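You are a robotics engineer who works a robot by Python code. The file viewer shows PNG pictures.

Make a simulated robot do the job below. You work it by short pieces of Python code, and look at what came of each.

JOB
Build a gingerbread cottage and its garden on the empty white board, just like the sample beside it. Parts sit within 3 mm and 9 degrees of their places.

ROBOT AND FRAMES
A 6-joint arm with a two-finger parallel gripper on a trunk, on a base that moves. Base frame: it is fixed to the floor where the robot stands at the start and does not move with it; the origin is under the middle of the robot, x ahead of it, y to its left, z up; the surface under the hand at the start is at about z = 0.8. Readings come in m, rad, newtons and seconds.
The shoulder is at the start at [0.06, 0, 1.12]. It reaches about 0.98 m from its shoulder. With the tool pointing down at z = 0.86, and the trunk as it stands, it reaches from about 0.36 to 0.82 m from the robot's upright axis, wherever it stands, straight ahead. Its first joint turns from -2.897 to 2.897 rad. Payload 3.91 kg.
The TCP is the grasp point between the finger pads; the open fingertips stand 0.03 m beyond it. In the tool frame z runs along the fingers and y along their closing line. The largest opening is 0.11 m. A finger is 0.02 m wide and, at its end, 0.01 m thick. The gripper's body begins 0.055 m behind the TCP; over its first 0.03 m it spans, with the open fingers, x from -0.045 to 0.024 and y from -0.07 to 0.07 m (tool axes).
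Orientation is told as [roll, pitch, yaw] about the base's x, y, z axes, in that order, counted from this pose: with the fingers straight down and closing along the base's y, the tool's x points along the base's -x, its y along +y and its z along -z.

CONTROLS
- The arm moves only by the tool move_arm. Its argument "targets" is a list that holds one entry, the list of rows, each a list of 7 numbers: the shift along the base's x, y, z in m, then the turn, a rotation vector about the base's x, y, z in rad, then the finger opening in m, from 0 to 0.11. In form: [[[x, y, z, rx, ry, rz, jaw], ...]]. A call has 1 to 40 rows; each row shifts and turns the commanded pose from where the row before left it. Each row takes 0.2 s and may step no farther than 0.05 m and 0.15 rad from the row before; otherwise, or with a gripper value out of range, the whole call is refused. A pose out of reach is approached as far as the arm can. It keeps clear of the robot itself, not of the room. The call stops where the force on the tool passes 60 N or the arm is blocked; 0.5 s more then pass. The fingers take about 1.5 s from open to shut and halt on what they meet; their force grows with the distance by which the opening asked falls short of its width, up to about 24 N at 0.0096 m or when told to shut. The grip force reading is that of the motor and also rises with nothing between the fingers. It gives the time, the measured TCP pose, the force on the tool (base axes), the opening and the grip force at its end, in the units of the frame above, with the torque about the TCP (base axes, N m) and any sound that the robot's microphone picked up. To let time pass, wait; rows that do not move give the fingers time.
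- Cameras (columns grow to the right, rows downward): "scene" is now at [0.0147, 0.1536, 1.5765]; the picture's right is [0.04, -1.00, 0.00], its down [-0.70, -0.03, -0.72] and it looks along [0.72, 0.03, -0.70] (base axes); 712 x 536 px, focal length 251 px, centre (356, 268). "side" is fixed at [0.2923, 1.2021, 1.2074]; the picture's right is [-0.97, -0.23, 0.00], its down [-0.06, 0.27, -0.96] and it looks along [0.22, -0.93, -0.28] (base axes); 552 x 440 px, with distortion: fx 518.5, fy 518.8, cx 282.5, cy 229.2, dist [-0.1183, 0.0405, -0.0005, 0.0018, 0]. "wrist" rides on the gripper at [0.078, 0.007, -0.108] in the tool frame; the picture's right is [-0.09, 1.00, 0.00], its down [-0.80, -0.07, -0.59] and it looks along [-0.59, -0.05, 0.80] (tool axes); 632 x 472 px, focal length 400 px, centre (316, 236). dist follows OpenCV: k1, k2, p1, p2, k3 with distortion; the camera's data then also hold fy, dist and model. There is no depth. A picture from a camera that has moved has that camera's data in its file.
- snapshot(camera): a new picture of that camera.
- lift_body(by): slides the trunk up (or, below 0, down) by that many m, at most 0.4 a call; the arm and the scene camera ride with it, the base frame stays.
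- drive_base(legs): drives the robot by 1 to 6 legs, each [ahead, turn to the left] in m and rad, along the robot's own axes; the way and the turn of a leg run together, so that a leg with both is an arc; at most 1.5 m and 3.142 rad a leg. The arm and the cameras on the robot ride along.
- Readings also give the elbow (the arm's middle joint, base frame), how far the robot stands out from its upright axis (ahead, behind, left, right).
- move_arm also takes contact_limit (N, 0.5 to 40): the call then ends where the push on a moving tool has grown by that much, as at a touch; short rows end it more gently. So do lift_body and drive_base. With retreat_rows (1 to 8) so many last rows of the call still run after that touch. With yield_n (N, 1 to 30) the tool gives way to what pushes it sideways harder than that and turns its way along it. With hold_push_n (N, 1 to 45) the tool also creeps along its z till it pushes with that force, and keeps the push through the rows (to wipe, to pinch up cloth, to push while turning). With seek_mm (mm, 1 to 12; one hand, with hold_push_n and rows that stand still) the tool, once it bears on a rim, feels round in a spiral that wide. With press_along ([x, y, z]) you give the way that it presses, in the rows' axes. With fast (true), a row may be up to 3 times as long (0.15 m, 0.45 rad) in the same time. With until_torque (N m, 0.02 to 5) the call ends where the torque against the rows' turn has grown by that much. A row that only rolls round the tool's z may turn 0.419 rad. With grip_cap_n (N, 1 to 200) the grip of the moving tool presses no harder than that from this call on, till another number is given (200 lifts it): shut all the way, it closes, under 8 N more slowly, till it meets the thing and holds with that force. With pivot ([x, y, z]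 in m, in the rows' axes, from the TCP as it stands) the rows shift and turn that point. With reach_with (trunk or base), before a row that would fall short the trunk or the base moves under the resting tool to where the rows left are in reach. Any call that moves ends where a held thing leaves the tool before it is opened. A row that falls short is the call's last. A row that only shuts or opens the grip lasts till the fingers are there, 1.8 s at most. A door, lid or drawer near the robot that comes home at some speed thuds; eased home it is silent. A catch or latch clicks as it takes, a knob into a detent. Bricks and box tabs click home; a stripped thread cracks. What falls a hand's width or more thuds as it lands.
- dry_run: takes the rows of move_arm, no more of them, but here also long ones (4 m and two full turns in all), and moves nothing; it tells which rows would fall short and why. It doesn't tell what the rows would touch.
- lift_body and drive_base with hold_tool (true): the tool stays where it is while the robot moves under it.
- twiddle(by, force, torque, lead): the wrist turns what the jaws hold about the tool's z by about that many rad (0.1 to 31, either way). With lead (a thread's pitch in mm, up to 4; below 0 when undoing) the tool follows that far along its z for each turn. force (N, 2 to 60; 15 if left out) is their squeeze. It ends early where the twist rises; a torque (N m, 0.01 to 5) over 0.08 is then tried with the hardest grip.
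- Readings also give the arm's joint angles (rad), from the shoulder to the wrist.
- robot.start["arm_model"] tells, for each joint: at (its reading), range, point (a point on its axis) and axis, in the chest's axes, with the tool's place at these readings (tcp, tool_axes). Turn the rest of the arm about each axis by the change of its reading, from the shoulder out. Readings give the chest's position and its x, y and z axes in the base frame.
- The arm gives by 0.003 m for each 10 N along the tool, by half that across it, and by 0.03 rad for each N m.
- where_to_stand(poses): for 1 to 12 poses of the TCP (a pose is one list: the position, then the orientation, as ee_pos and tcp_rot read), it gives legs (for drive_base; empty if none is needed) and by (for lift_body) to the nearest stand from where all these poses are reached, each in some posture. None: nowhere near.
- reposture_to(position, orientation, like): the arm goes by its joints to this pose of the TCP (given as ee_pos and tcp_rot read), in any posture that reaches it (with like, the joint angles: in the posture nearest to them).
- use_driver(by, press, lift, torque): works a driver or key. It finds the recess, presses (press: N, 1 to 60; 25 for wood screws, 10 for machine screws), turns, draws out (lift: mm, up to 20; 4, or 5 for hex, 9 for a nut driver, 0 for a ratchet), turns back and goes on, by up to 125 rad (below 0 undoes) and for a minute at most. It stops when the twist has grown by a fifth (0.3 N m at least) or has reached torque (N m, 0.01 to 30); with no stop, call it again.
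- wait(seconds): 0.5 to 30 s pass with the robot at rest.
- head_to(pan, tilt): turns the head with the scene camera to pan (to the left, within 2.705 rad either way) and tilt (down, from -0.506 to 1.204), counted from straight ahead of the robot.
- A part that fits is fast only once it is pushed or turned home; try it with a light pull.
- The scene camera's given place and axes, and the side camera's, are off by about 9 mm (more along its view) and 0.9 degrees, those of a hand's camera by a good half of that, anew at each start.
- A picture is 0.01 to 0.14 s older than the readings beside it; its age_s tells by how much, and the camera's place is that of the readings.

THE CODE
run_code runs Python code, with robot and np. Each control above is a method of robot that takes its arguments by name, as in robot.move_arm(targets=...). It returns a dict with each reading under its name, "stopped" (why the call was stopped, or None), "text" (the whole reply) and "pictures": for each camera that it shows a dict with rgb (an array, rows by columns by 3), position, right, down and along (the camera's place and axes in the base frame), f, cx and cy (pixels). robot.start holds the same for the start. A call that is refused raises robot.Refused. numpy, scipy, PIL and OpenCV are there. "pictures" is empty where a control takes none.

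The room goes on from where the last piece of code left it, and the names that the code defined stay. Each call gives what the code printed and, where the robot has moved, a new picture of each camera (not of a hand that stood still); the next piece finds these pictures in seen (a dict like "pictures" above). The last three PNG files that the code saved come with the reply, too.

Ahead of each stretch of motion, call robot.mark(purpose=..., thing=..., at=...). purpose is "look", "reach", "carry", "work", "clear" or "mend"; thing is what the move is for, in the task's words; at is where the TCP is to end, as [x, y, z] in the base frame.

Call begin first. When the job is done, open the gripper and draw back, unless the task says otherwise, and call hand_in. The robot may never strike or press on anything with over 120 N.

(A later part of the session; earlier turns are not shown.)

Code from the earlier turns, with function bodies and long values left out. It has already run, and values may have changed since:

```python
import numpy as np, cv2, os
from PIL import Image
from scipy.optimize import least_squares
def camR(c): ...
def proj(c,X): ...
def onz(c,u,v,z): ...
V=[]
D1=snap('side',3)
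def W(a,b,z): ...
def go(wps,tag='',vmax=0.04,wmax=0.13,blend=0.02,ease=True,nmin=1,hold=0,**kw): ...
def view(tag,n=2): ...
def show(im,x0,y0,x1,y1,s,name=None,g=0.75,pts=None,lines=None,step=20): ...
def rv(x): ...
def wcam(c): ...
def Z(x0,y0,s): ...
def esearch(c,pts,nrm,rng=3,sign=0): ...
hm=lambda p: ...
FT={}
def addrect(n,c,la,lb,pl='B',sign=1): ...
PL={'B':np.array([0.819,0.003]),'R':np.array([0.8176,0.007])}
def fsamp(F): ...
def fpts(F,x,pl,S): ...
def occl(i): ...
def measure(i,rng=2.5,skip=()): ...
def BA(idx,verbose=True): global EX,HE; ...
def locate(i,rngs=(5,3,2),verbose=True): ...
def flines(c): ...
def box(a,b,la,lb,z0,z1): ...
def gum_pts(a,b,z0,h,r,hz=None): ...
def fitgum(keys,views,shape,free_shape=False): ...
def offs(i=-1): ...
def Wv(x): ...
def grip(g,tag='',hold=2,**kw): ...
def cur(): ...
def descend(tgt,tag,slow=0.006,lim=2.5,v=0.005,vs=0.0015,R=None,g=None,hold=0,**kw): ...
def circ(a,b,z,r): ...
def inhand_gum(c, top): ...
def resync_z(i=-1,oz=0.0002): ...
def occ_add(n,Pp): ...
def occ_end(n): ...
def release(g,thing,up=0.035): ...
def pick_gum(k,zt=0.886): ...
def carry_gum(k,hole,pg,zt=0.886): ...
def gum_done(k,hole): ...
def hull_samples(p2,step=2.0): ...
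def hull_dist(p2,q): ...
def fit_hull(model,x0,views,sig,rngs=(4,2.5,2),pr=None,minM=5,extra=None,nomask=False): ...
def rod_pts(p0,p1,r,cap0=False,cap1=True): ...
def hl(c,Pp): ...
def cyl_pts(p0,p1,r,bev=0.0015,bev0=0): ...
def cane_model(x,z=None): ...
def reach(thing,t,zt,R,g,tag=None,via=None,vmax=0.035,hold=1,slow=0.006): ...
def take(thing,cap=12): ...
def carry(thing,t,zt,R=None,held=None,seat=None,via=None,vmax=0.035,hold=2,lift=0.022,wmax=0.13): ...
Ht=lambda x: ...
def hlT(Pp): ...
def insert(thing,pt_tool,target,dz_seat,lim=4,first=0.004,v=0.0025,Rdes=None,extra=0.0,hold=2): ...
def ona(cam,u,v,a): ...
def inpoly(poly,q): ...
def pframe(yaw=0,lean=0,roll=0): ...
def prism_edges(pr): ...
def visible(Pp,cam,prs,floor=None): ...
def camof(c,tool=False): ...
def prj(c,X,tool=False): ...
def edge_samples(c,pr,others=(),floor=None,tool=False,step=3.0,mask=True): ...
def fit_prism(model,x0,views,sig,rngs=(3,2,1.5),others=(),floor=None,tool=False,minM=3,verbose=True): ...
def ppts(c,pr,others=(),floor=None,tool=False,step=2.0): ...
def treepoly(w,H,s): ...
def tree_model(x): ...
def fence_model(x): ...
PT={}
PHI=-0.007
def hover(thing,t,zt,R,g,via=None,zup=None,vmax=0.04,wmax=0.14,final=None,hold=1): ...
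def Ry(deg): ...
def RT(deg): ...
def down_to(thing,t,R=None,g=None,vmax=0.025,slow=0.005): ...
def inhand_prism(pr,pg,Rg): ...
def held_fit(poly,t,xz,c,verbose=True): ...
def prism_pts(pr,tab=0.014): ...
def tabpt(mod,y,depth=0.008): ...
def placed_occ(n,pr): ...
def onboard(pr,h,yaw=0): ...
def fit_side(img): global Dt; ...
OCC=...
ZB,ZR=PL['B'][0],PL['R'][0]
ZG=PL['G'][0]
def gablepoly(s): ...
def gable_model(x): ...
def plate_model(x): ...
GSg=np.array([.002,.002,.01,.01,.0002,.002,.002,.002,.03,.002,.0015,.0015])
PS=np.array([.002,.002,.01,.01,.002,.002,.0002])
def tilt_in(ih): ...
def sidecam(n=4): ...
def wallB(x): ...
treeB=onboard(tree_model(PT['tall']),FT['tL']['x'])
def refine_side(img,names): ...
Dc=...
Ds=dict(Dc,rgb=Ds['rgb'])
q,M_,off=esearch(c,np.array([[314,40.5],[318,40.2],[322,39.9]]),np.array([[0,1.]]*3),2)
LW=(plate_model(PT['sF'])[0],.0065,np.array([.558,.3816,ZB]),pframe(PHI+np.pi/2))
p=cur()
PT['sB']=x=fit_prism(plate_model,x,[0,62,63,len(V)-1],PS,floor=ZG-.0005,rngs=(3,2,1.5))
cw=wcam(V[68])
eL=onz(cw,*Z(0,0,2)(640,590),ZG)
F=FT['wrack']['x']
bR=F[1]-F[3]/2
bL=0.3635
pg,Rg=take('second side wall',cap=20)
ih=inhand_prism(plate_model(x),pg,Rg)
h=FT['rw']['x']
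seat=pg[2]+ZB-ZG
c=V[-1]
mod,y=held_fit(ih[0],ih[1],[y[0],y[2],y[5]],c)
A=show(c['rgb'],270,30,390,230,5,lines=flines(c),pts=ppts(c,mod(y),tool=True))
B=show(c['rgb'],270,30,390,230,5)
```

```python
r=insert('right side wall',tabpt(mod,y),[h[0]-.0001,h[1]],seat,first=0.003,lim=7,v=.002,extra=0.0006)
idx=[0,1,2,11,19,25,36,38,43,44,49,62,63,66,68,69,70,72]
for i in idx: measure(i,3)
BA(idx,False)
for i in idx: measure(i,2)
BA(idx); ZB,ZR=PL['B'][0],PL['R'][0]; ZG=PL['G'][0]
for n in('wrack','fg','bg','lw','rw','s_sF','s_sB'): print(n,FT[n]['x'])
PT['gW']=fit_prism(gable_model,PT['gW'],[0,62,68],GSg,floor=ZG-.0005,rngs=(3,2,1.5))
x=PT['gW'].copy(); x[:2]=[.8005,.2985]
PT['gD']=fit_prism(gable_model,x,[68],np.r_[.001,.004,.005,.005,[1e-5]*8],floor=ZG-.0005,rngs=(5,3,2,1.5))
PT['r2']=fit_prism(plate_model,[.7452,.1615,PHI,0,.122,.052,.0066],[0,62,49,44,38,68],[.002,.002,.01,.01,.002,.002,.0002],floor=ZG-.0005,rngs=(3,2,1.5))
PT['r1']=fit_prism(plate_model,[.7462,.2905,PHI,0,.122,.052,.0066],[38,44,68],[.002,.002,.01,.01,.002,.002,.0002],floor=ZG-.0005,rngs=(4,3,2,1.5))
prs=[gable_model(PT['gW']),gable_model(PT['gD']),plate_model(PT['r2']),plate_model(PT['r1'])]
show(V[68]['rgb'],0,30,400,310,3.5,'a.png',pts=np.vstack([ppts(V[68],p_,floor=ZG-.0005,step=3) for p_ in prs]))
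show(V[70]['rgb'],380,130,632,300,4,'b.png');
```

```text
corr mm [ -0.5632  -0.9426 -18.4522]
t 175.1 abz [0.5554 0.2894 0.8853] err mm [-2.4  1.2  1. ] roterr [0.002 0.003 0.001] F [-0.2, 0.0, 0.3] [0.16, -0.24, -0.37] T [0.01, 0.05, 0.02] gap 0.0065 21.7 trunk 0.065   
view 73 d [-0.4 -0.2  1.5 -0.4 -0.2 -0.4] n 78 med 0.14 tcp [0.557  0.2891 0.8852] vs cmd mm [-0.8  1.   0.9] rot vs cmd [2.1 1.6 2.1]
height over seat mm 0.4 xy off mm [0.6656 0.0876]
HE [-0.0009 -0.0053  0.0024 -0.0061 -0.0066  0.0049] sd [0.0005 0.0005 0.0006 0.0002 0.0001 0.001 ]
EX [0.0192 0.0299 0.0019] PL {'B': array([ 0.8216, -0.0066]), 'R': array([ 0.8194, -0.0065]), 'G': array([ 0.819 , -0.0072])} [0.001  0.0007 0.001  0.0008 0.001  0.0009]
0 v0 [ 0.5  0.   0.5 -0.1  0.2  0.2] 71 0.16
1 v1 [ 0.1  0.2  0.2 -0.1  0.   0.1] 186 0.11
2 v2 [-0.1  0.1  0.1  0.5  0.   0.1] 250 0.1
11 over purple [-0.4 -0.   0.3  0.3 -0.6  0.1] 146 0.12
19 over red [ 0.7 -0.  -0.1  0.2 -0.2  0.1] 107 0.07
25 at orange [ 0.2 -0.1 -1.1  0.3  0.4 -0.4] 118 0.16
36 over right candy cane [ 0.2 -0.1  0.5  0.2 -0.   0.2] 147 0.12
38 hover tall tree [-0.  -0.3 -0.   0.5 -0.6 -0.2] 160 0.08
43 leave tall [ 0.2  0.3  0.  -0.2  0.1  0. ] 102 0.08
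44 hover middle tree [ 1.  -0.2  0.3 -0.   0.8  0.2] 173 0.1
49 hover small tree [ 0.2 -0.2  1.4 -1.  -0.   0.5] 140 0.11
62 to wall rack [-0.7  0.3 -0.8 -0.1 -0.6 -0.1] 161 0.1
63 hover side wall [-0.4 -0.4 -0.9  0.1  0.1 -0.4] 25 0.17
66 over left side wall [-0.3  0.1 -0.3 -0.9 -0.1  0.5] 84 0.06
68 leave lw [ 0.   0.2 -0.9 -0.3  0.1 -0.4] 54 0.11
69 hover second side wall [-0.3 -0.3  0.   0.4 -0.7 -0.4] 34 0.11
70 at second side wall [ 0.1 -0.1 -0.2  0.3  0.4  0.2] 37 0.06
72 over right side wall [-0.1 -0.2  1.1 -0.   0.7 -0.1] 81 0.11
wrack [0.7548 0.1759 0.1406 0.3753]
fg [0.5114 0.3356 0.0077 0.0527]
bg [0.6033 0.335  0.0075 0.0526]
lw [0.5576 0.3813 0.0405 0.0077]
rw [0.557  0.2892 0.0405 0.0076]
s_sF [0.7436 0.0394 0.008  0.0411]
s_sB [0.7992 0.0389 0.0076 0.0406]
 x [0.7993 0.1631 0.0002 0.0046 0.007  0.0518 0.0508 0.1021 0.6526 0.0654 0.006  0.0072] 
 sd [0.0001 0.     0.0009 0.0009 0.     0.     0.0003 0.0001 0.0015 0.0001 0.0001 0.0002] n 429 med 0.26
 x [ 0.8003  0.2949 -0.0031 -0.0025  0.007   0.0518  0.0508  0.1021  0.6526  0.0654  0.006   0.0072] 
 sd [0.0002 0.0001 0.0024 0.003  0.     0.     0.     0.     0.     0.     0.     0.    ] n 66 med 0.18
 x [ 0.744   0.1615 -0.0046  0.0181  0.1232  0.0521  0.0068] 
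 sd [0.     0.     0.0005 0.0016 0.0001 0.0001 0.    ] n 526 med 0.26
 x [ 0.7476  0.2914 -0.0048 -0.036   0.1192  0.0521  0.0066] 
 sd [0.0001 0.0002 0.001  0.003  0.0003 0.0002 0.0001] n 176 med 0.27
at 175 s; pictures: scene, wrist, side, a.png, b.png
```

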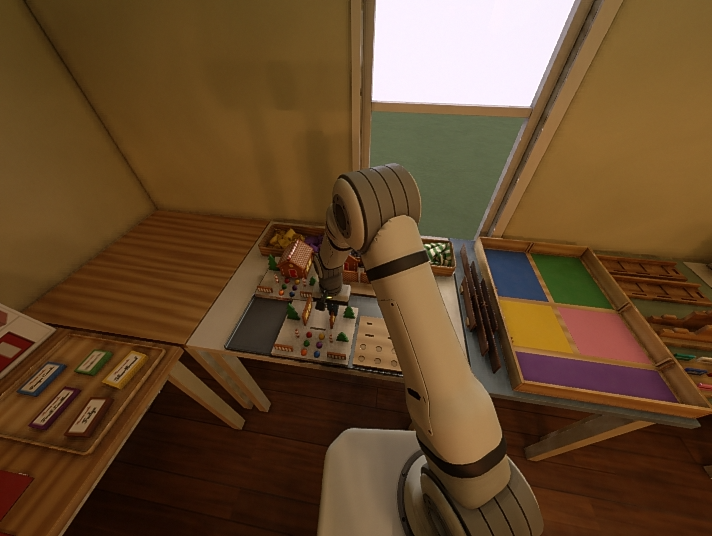

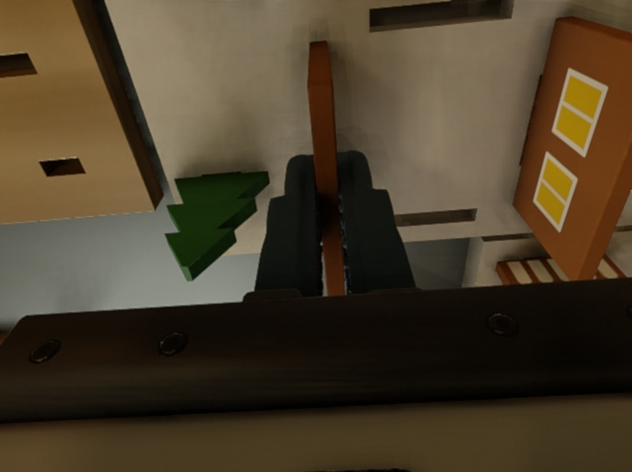

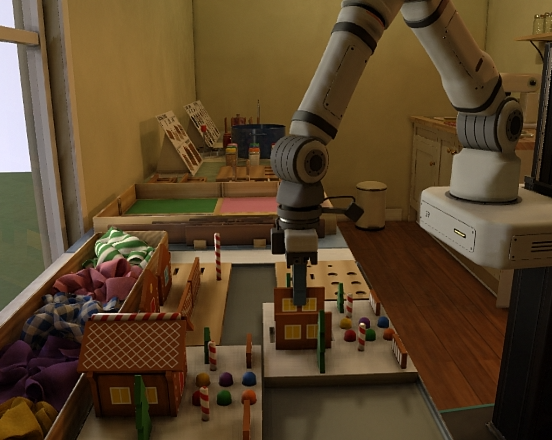

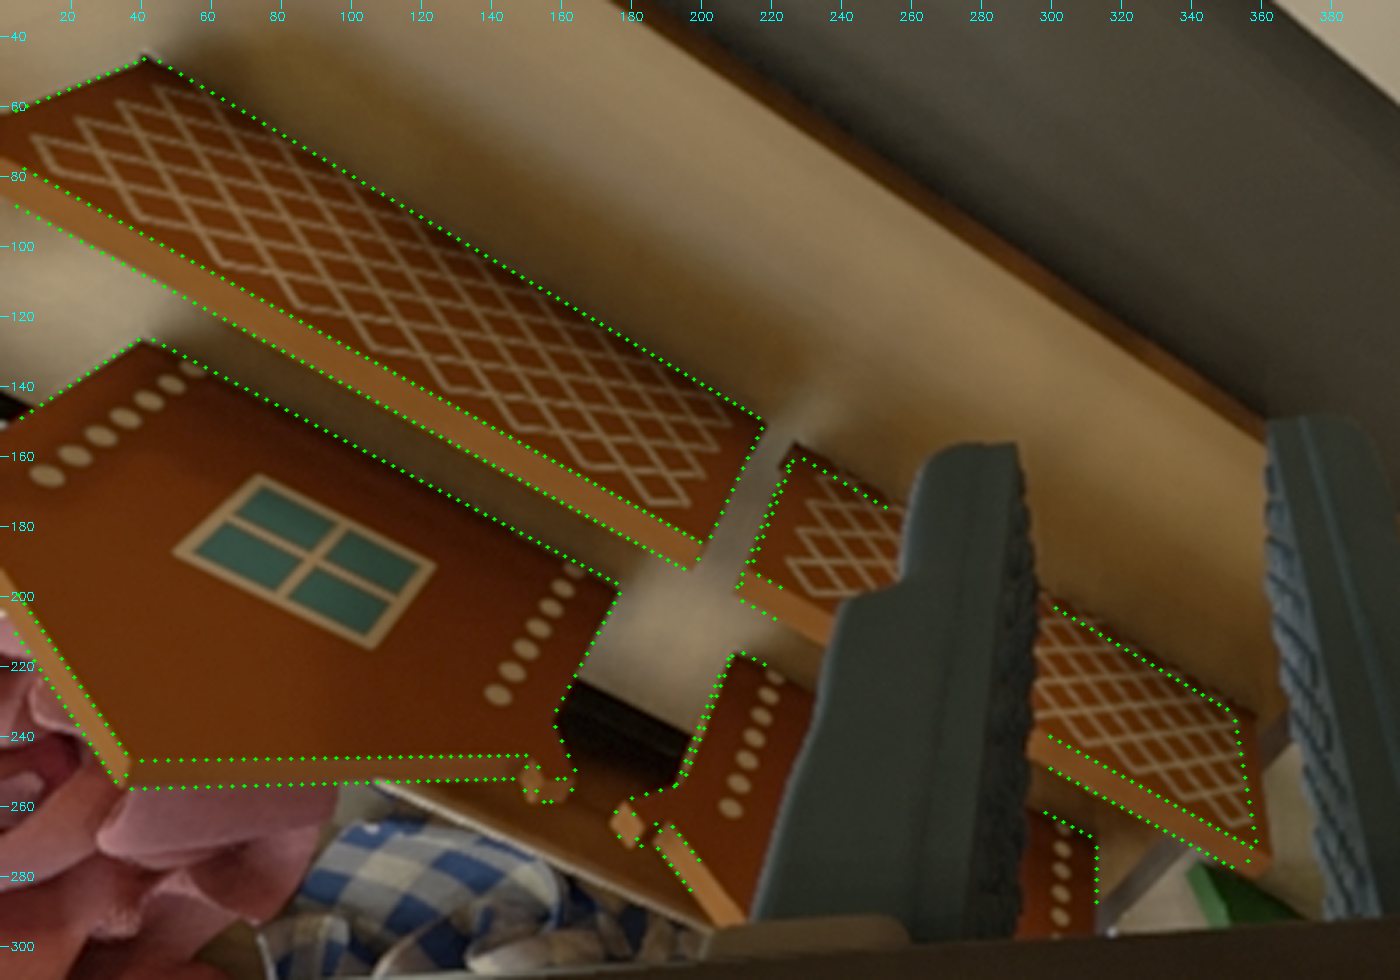

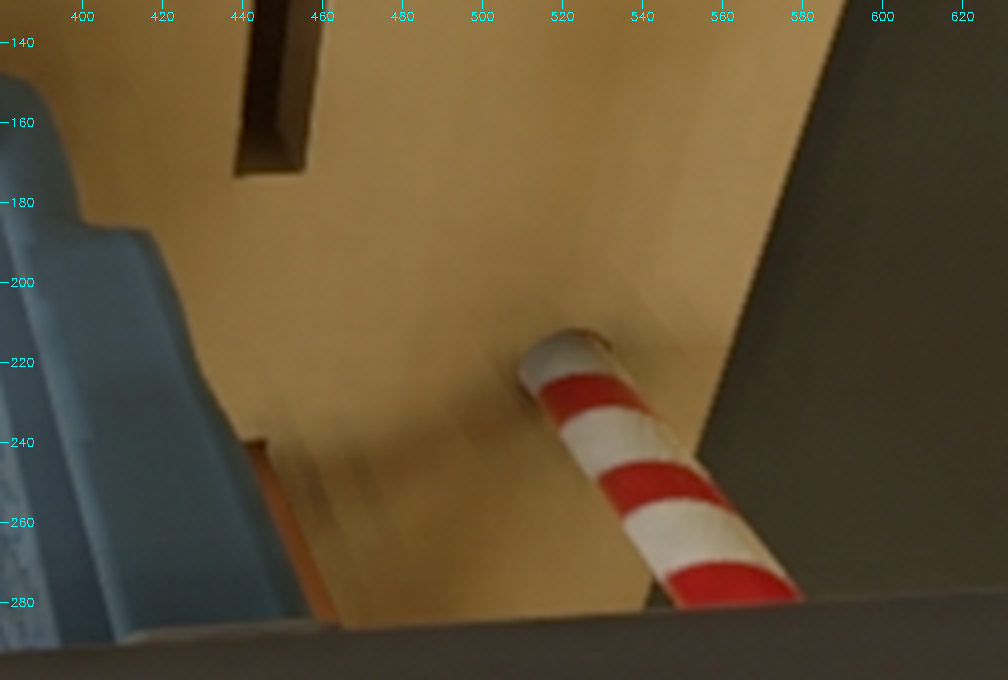

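```python
release(0.022,'right side wall',up=.05); FT['rw']['until']=len(V)-3
RW=(plate_model(PT['sB'])[0],.0065,np.array([.5574,.2892,ZB]),pframe(PHI+np.pi/2)); placed_occ('rwB',RW)
OFF=np.array([-0.0005,0.0005,0.0]); ROFF=np.array([-0.002,0.002,0.001])
x=PT['gD']
pp,RR=hover('door gable',x[:2],0.968,Ry(90),0.024,zup=.93,via=[(Wv([.60,.29,.965]),Ry(15),None)],final=ZG+.082)
PT['gD']=x=fit_prism(gable_model,x,[68,len(V)-1],np.r_[.001,.002,.005,.01,.0002,[.0003]*3,.003,[.0003]*3],floor=ZG-.0005,rngs=(3,2,1.5))
PT['r1']=fit_prism(plate_model,[.7452,.2935,PHI,0,.123,.052,.0067],[38,44,68,len(V)-1],[.002,.002,.01,.01,.0005,.0005,.0002],floor=ZG-.0005,rngs=(2,1.5))
c=V[-1]; show(c['rgb'],0,0,632,310,2,'a.png',lines=flines(c),pts=np.vstack([ppts(c,gable_model(x),floor=ZG-.0005,step=4),ppts(c,plate_model(PT['r1']),floor=ZG-.0005,step=4)]));
```

```text
t 175.7 abz [0.5556 0.2894 0.885 ] err mm [-2.1  1.3  0.7] roterr [0.002 0.003 0.001] F [-0.5, -0.5, -0.2] [-0.07, 0.01, -0.16] T [-0.01, 0.01, -0.01] gap 0.0225 0.0 trunk 0.065   
t 179.1 abz [0.8008 0.2937 0.9675] err mm [-0.  -0.7 -0.5] roterr [-0.001  0.004 -0.001] F [-0.7, 0.5, 0.0]  T [-0.01, 0.0, 0.02] gap 0.0234 0.1 trunk 0.065   
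view 74 d [-0.3  0.7  0.6 -0.4 -0.4  0.6] n 34 med 0.21 tcp [0.8006 0.2945 0.9687] vs cmd mm [-0.2  0.1  0.7] rot vs cmd [-0.7  4.4 -0.3]
 x [ 0.8006  0.2951 -0.0042  0.0001  0.0069  0.052   0.0507  0.1019  0.6538  0.0655  0.006   0.0071] 
 sd [0.0001 0.0001 0.0006 0.0012 0.     0.0001 0.0003 0.0001 0.002  0.0002 0.0001 0.0002] n 207 med 0.12
 x [ 0.7446  0.2931 -0.0049  0.0149  0.1235  0.0525  0.0068] 
 sd [0.     0.0001 0.0006 0.0009 0.0001 0.     0.    ] n 343 med 0.18
at 179 s; pictures: scene, wrist, side, a.png
```

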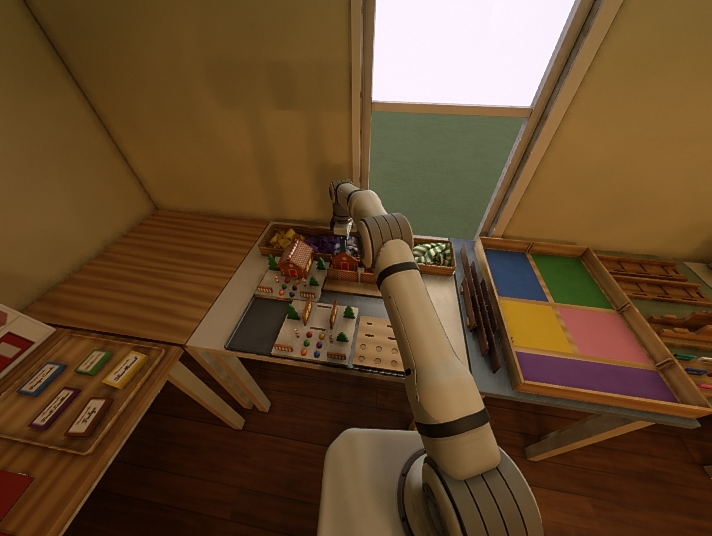

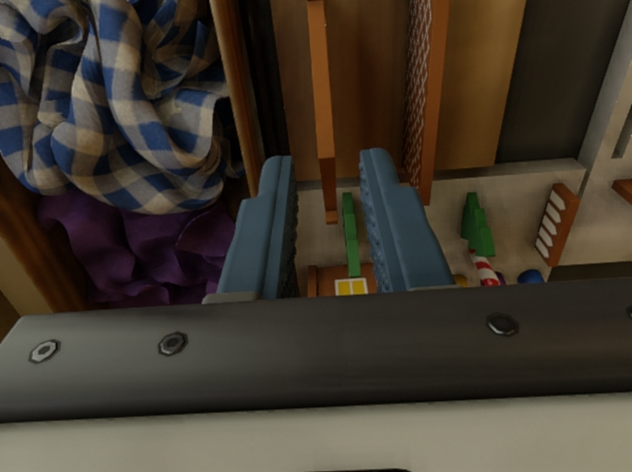

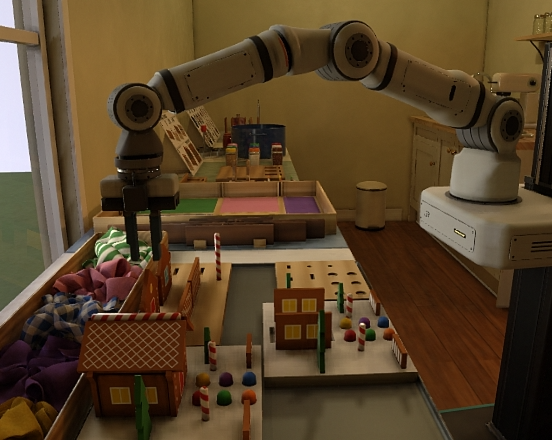

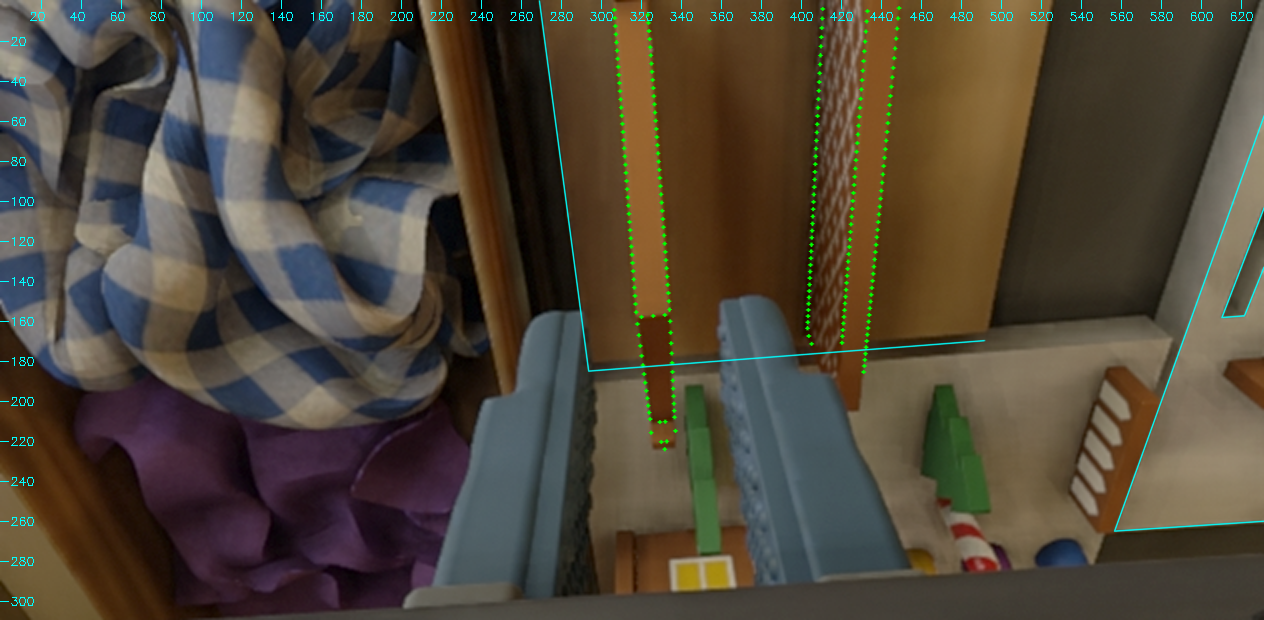

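```python
F=FT['wrack']['x']; bR=F[1]-F[3]/2; bL=0.3600; F[1]=(bR+bL)/2; F[3]=bL-bR
for o in OCC:
    if o[0]=='gabD': o[1]=prism_edges(gable_model(PT['gD'])).reshape(-1,3)
    if o[0]=='gabW': o[1]=prism_edges(gable_model(PT['gW'])).reshape(-1,3)
    if o[0]=='roof1': o[1]=prism_edges(plate_model(PT['r1'])).reshape(-1,3)
    if o[0]=='roof2': o[1]=prism_edges(plate_model(PT['r2'])).reshape(-1,3)
locate(74)
PT['gD']=x=fit_prism(gable_model,x,[68,74],np.r_[.001,.002,.005,.01,.0002,[.0003]*3,.003,[.0003]*3],floor=ZG-.0005,rngs=(2,1.5))
down_to('door gable',[x[0],x[1],ZG+.082])
c=V[-1]; x2=fit_prism(gable_model,x,[c],np.r_[.001,.001,.005,.005,[1e-5]*8],floor=ZG-.0005,rngs=(2,1.5))
pg,Rg=take('door gable',cap=24); ih=inhand_prism(gable_model(x),pg,Rg); print(ih[2],ih[3])
c=V[-1]; mod,y=held_fit(ih[0],ih[1],[ih[2][0],ih[2][2],tilt_in(ih)],c)
A=show(c['rgb'],260,0,400,310,3.5,lines=flines(c),pts=ppts(c,mod(y),tool=True,step=3));B=show(c['rgb'],260,0,400,310,3.5);Image.fromarray(np.hstack([A,B])).save('a.png')
```

```text
view 74 d [-0.4  0.7  0.5 -0.3 -0.5  0.7] n 41 med 0.18 tcp [0.8007 0.2944 0.9687] vs cmd mm [-0.1  0.   0.7] rot vs cmd [-0.8  4.4 -0.3]
 x [ 0.8006  0.295  -0.0043  0.0001  0.0069  0.052   0.0506  0.1018  0.6537  0.0655  0.006   0.007 ] 
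 sd [0.0001 0.0001 0.0006 0.0012 0.     0.0001 0.0003 0.0001 0.002  0.0002 0.0001 0.0002] n 206 med 0.11
t 180.6 abz [0.8004 0.2956 0.9005] err mm [-0.3  0.5  0.2] roterr [-0.001  0.004 -0.002] F [0.1, -0.3, 0.1]  T [0.02, 0.01, -0.01] gap 0.0234 0.0 trunk 0.065   
view 75 d [-0.2  0.2  0.1 -0.3 -0.3  0.2] n 13 med 0.06 tcp [0.8009 0.2958 0.9005] vs cmd mm [0.2 0.8 0.2] rot vs cmd [-0.9  4.5 -1.5]
 x [ 0.8005  0.295  -0.003   0.003   0.0069  0.052   0.0506  0.1018  0.6537  0.0655  0.006   0.007 ] 
 sd [0.0002 0.0001 0.0011 0.0017 0.     0.     0.     0.     0.     0.     0.     0.    ] n 198 med 0.13
t 181.4 abz [0.7995 0.2956 0.9006] err mm [-1.3  0.6  0.3] roterr [-0.001  0.003  0.002] F [0.1, 0.5, 0.6] [-0.02, 0.0, 0.1] T [-0.01, -0.01, -0.03] gap 0.0067 24.1 trunk 0.065   
view 76 d [-0.2 -0.1  0.3  0.2 -0.5 -0. ] n 12 med 0.19 tcp [0.801  0.2959 0.9014] vs cmd mm [0.3 0.9 1.1] rot vs cmd [-0.6  4.   2.6]
[0.001  0.0003 0.0824] [[-1.     -0.0011 -0.0014]
 [ 0.0011 -1.      0.0019]
 [ 0.0014 -0.0019 -1.    ]]
 x [ 0.0012  0.      0.0827 -0.0015 -0.0005 -0.0014] 
 sd [0.0002 0.0002 0.0002 0.0012 0.0022 0.0024] n 113 med 0.13
at 181 s; pictures: scene, wrist, side, a.png
```

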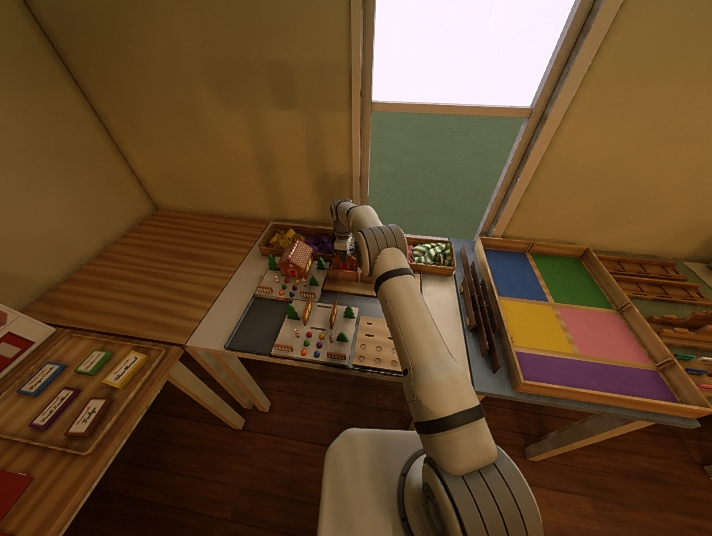

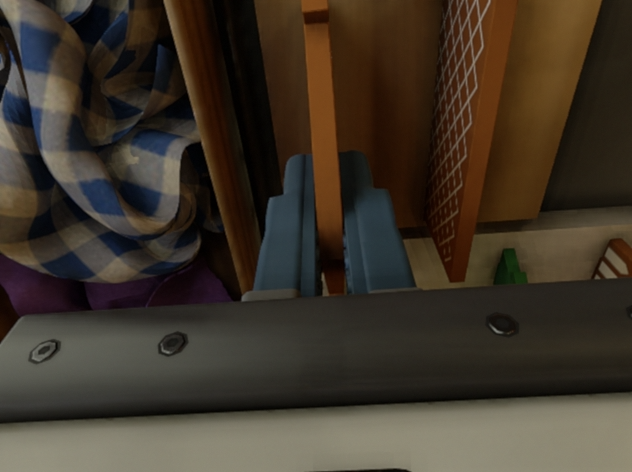

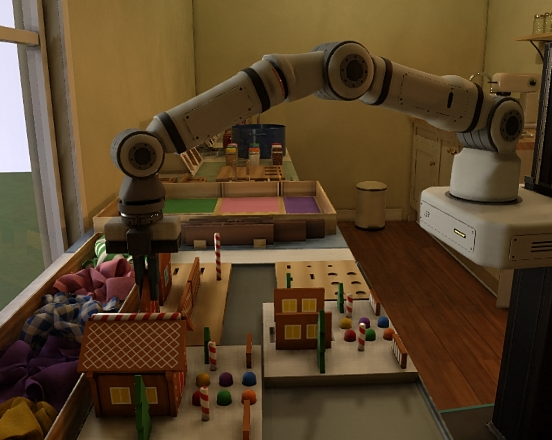

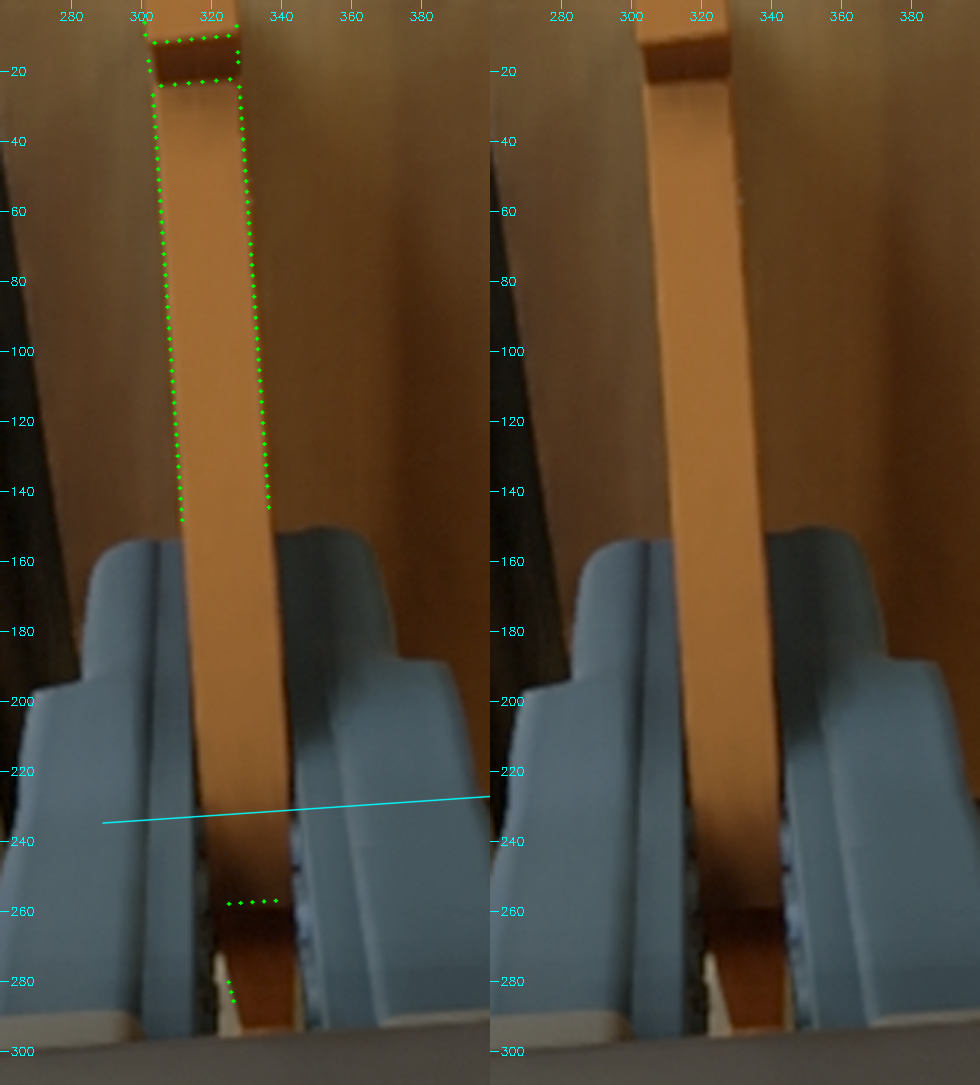

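```python
def gable_pts(pr): 
    poly,t,o,M=pr; return np.vstack([prism_edges(pr).reshape(-1,3),o+np.array([[u,s*t/2,-.011] for u in(-.026,.026) for s in(-1,1)])@M.T])
h=FT['fg']['x']; occ_end('gabD'); seat=pg[2]+ZB-ZG
OFF=np.array([-0.0012,0.0004,0.0004]); ROFF=np.array([-0.001,0.003,0.002])
pp,RR=carry('door gable',[h[0]-.0035,h[1]+y[0],seat+.018],0.997,R=Ry(90),held=gable_pts(mod(y)),seat=seat,vmax=.04,lift=.02)
addrect('s_gD',[.8006,.295],.0076,.0527,pl='G'); FT['s_gD']['since']=len(V)
c=V[-1]; mod,y=held_fit(ih[0],ih[1],[y[0],y[2],y[5]],c)
show(c['rgb'],0,0,632,310,2,'a.png',lines=flines(c),pts=ppts(c,mod(y),tool=True,step=3));
Ds=sidecam(); show(Ds['rgb'],270,250,380,365,9,'b.png');
```

```text
t 184.9 abz [0.5081 0.3375 0.9226] err mm [-1.   1.1  0.9] roterr [-0.     0.004  0.003] F [0.0, -0.3, -0.2] [-0.37, -0.5, -1.37] T [0.03, 0.02, 0.01] gap 0.0067 24.0 trunk 0.065   
view 77 d [-0.3  0.3  0.  -0.3 -0.2 -0.5] n 49 med 0.07 tcp [0.5092 0.3377 0.9221] vs cmd mm [0.1 1.4 0.4] rot vs cmd [0.5 5.2 3.1]
 x [ 0.0014  0.0001  0.0819 -0.0012  0.0003  0.0005] 
 sd [0.0002 0.0003 0.0001 0.0018 0.0027 0.0023] n 115 med 0.13
at 185 s; pictures: scene, wrist, side, a.png, b.png
```

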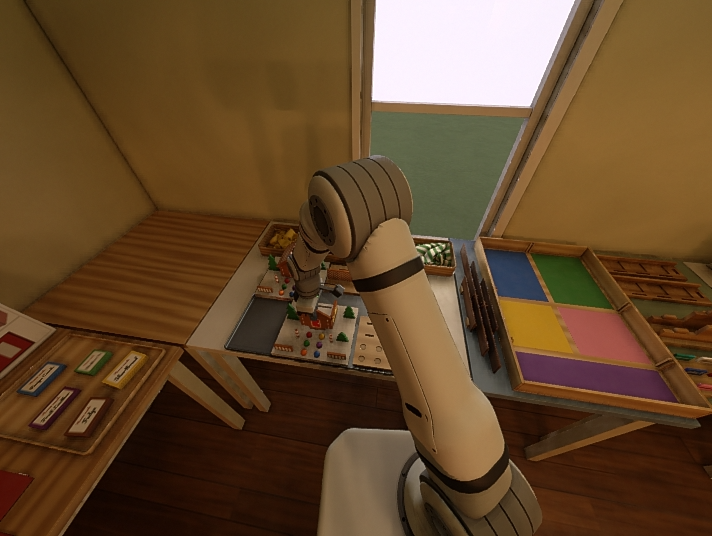

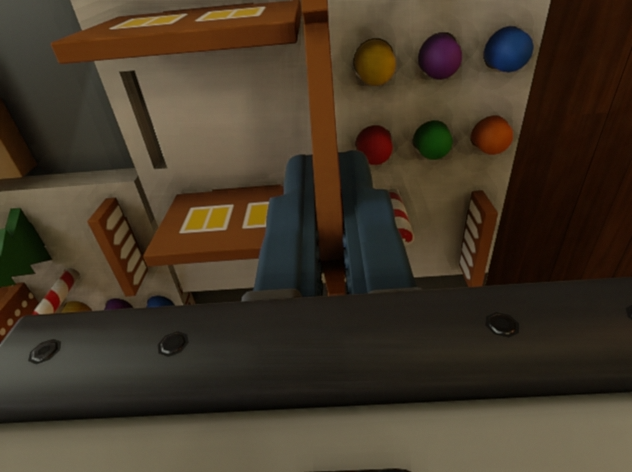

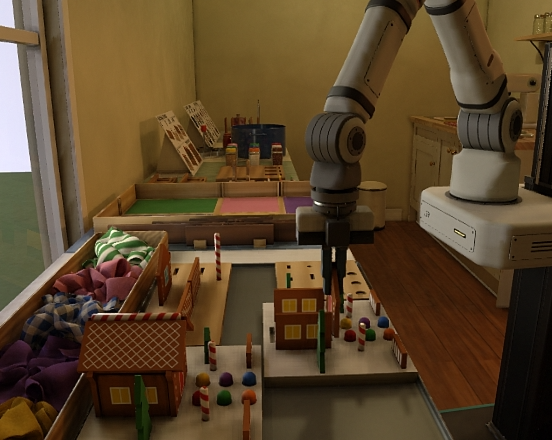

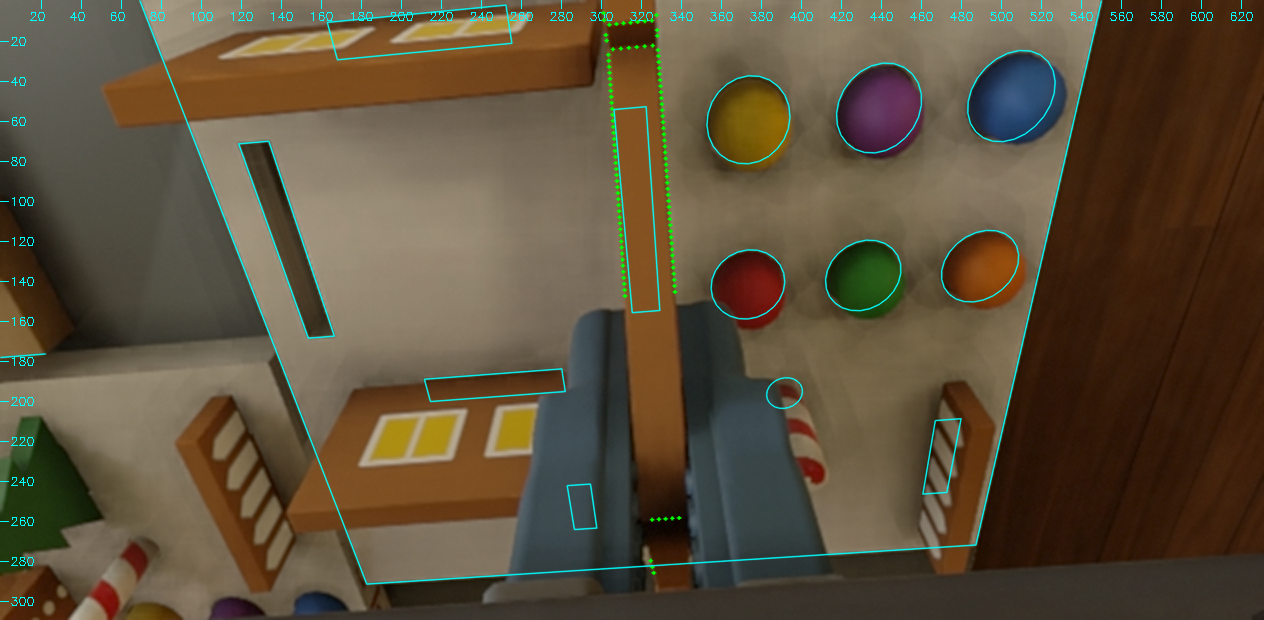

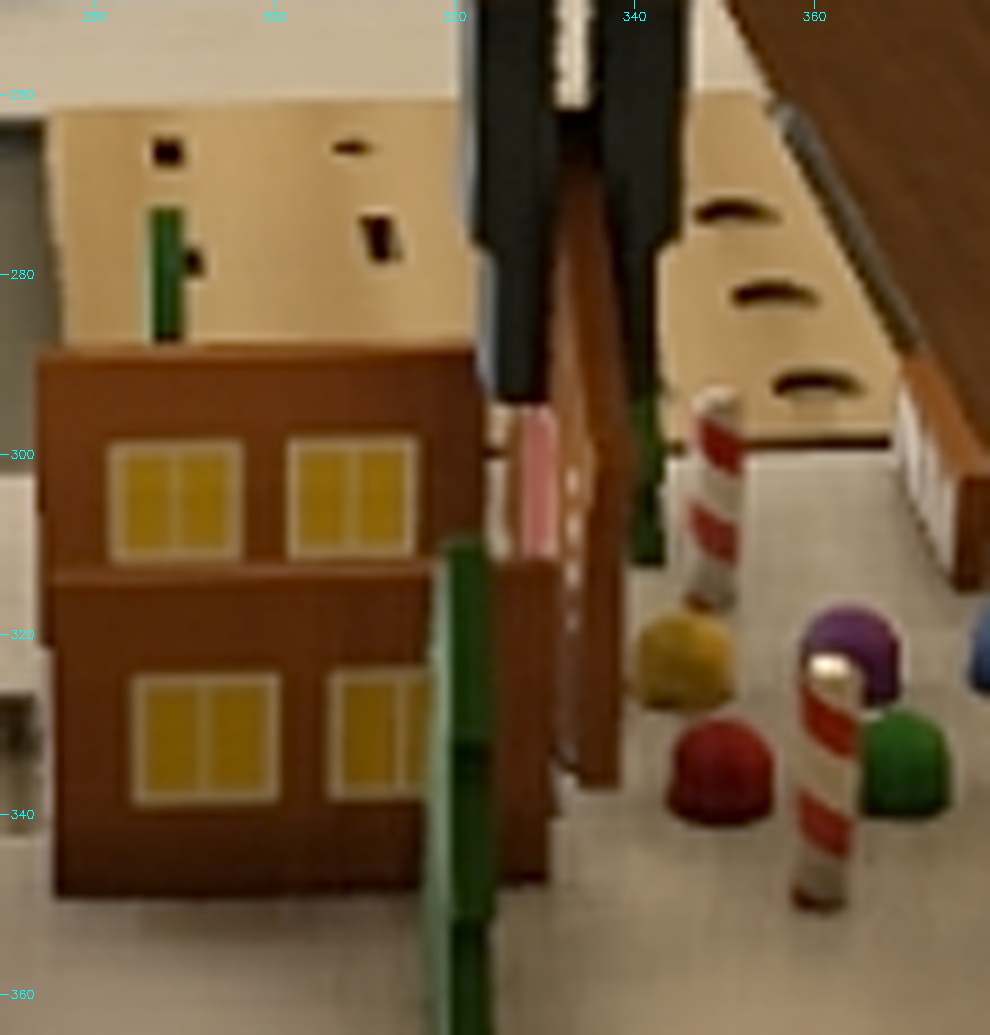

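```python
y[0]=0.0012; y[2]=0.0824
r=insert('door gable',tabpt(mod,y),h,seat,first=0.003,lim=7,v=.0018,extra=0.0006)
Ds=sidecam(); show(Ds['rgb'],270,250,380,365,9,'b.png');
```

```text
corr mm [  2.4814  -1.1016 -18.5975]
t 187.7 abz [0.5108 0.3366 0.9033] err mm [-0.7  1.3  0.2] roterr [0.004 0.007 0.004] F [-1.1, 2.9, 0.2] [-0.48, 2.09, 0.23] T [0.15, 0.06, -0.01] gap 0.0067 24.3 trunk 0.065   
view 78 d [-0.2  0.3 -0.2 -0.4 -0.5  0.1] n 41 med 0.12 tcp [0.5112 0.3364 0.9036] vs cmd mm [-0.4  1.2  0.6] rot vs cmd [6.4 5.7 3.3]
height over seat mm -0.4 xy off mm [-0.5494  0.3383]
at 188 s; pictures: scene, wrist, side, b.png
```

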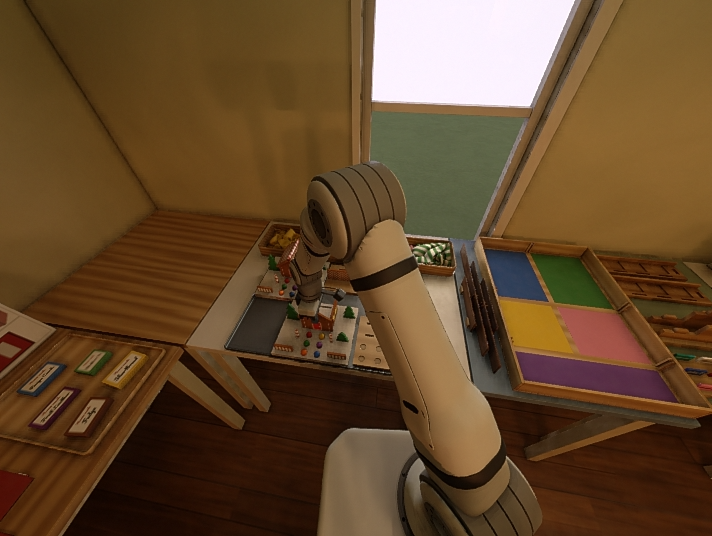

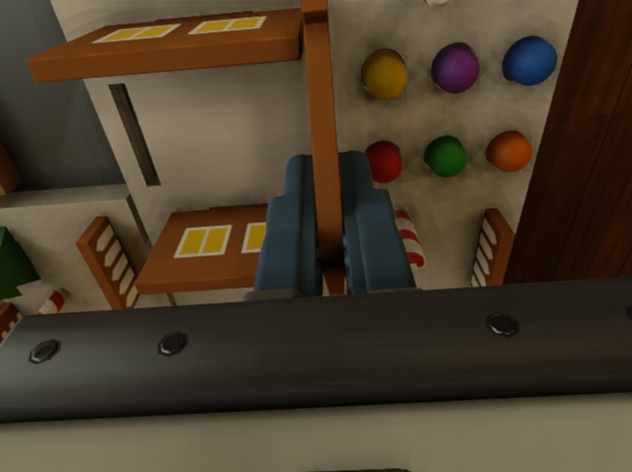

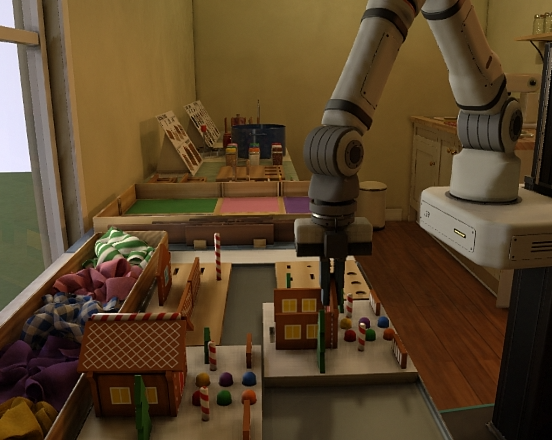

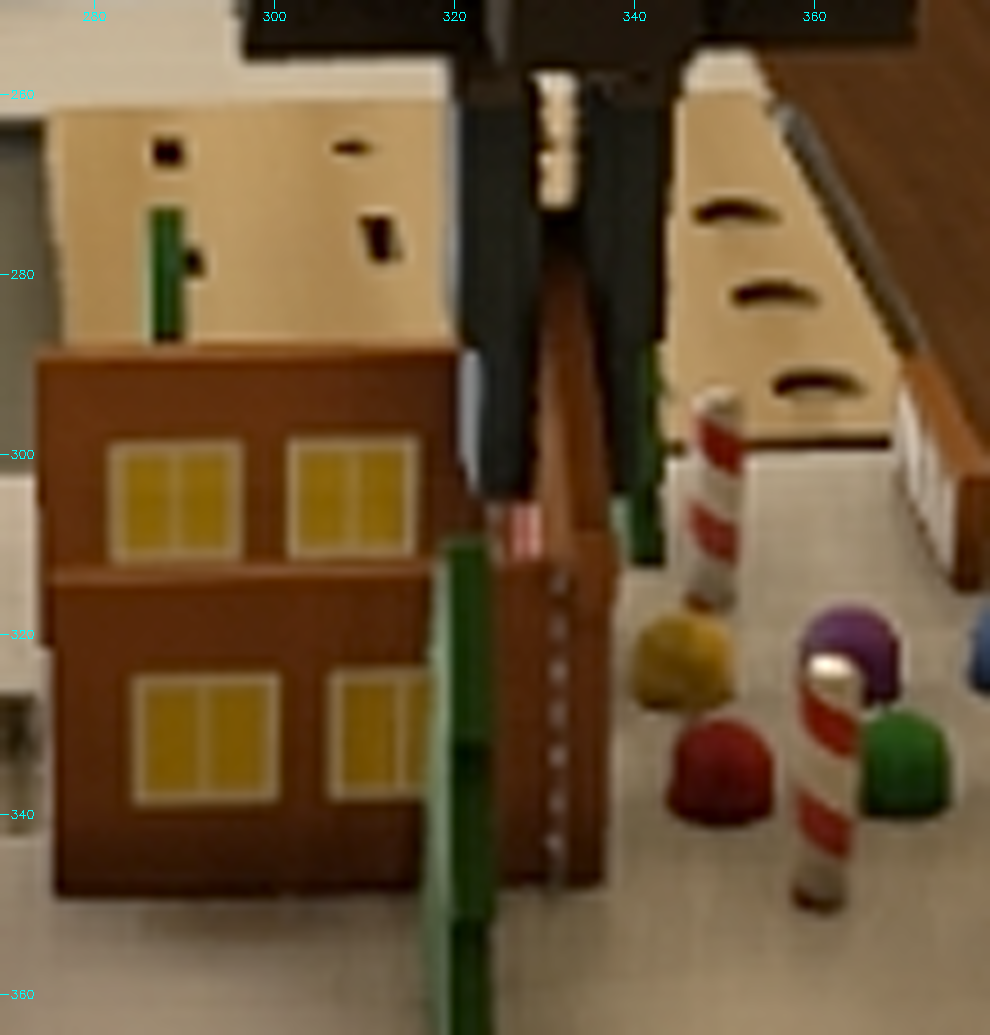

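```python
release(0.022,'door gable',up=.06); FT['fg']['until']=len(V)-3
GF=onboard(gable_model(PT['gD']),h); placed_occ('fgB',GF)
OFF=np.array([-0.0003,0.0004,0.0005]); ROFF=np.array([0.0,0.005,0.002])
x=PT['gW']
pp,RR=hover('window gable',x[:2],0.968,Ry(90),0.024,zup=.972,final=ZG+.082)
PT['gW']=x=fit_prism(gable_model,x,[0,62,68,len(V)-1],np.r_[.001,.002,.005,.01,.0002,[.0003]*3,.003,[.0003]*3],floor=ZG-.0005,rngs=(3,2,1.5))
down_to('window gable',[x[0]+.0002,x[1],ZG+.082])
c=V[-1]; x2=fit_prism(gable_model,x,[c],np.r_[.001,.001,.005,.005,[1e-5]*8],floor=ZG-.0005,rngs=(2,1.5))
pg,Rg=take('window gable',cap=24); ih=inhand_prism(gable_model(x),pg,Rg); print(ih[2],ih[3])
c=V[-1]; mod,y=held_fit(ih[0],ih[1],[ih[2][0],ih[2][2],tilt_in(ih)],c)
A=show(c['rgb'],260,0,400,310,3.5,lines=flines(c),pts=ppts(c,mod(y),tool=True,step=3));B=show(c['rgb'],260,0,400,310,3.5);Image.fromarray(np.hstack([A,B])).save('a.png')
```

```text
t 188.5 abz [0.5095 0.3358 0.9027] err mm [-2.1  0.6 -0.4] roterr [-0.005  0.002  0.002] F [1.2, 0.7, 0.2] [-0.02, 0.66, 0.09] T [-0.02, -0.04, 0.01] gap 0.0223 0.0 trunk 0.065   
t 191.5 abz [0.7976 0.1629 0.9673] err mm [-2.   0.3 -0.2] roterr [0.005 0.006 0.005] F [0.0, -0.6, -0.6]  T [0.02, 0.02, 0.01] gap 0.0236 0.1 trunk 0.065   
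view 79 d [-0.   0.2  0.3  0.4 -0.5  0.2] n 61 med 0.15 tcp [0.7988 0.1628 0.9681] vs cmd mm [-0.8  0.1  0.6] rot vs cmd [6.3 3.8 4.8]
 x [ 0.7993  0.163  -0.0015  0.0051  0.007   0.0518  0.0508  0.102   0.6518  0.0653  0.006   0.0071] 
 sd [0.0001 0.     0.0005 0.0006 0.     0.     0.0002 0.0001 0.0012 0.0001 0.0001 0.0001] n 576 med 0.22
t 193.1 abz [0.7983 0.1642 0.9008] err mm [-2.   1.2  0.4] roterr [0.005 0.003 0.003] F [0.3, -0.2, -1.3]  T [0.03, 0.01, -0.03] gap 0.0236 0.2 trunk 0.065   
view 80 d [-0.  -0.4 -0.1  0.8 -0.  -0.2] n 9 med 0.07 tcp [0.7996 0.1646 0.9011] vs cmd mm [-0.7  1.7  0.7] rot vs cmd [4.7 0.6 4.8]
 x [ 0.7995  0.163  -0.0027  0.0002  0.0069  0.0518  0.0508  0.102   0.6518  0.0653  0.006   0.0071] 
 sd [0.0001 0.     0.0008 0.0015 0.     0.     0.     0.     0.     0.     0.     0.    ] n 205 med 0.18
t 194.1 abz [0.7986 0.1641 0.9008] err mm [-1.7  1.1  0.4] roterr [-0.002  0.002  0.002] F [-0.8, -1.2, 0.1] [-0.1, 0.1, 0.21] T [-0.02, -0.01, 0.02] gap 0.0065 24.0 trunk 0.065   
view 81 d [ 0.  -0.1  0.2  0.7 -0.   0.4] n 9 med 0.15 tcp [0.8    0.1647 0.9011] vs cmd mm [-0.3  1.7  0.7] rot vs cmd [-0.5  2.5  3.3]
[0.0016 0.0009 0.0821] [[-1.     -0.0043  0.0004]
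 [ 0.0043 -1.     -0.0076]
 [-0.0005  0.0076 -1.    ]]
 x [ 0.0016  0.0001  0.0825 -0.0015 -0.0015 -0.0003] 
 sd [0.0002 0.0003 0.0002 0.0023 0.003  0.0024] n 110 med 0.2
at 194 s; pictures: scene, wrist, side, a.png
```

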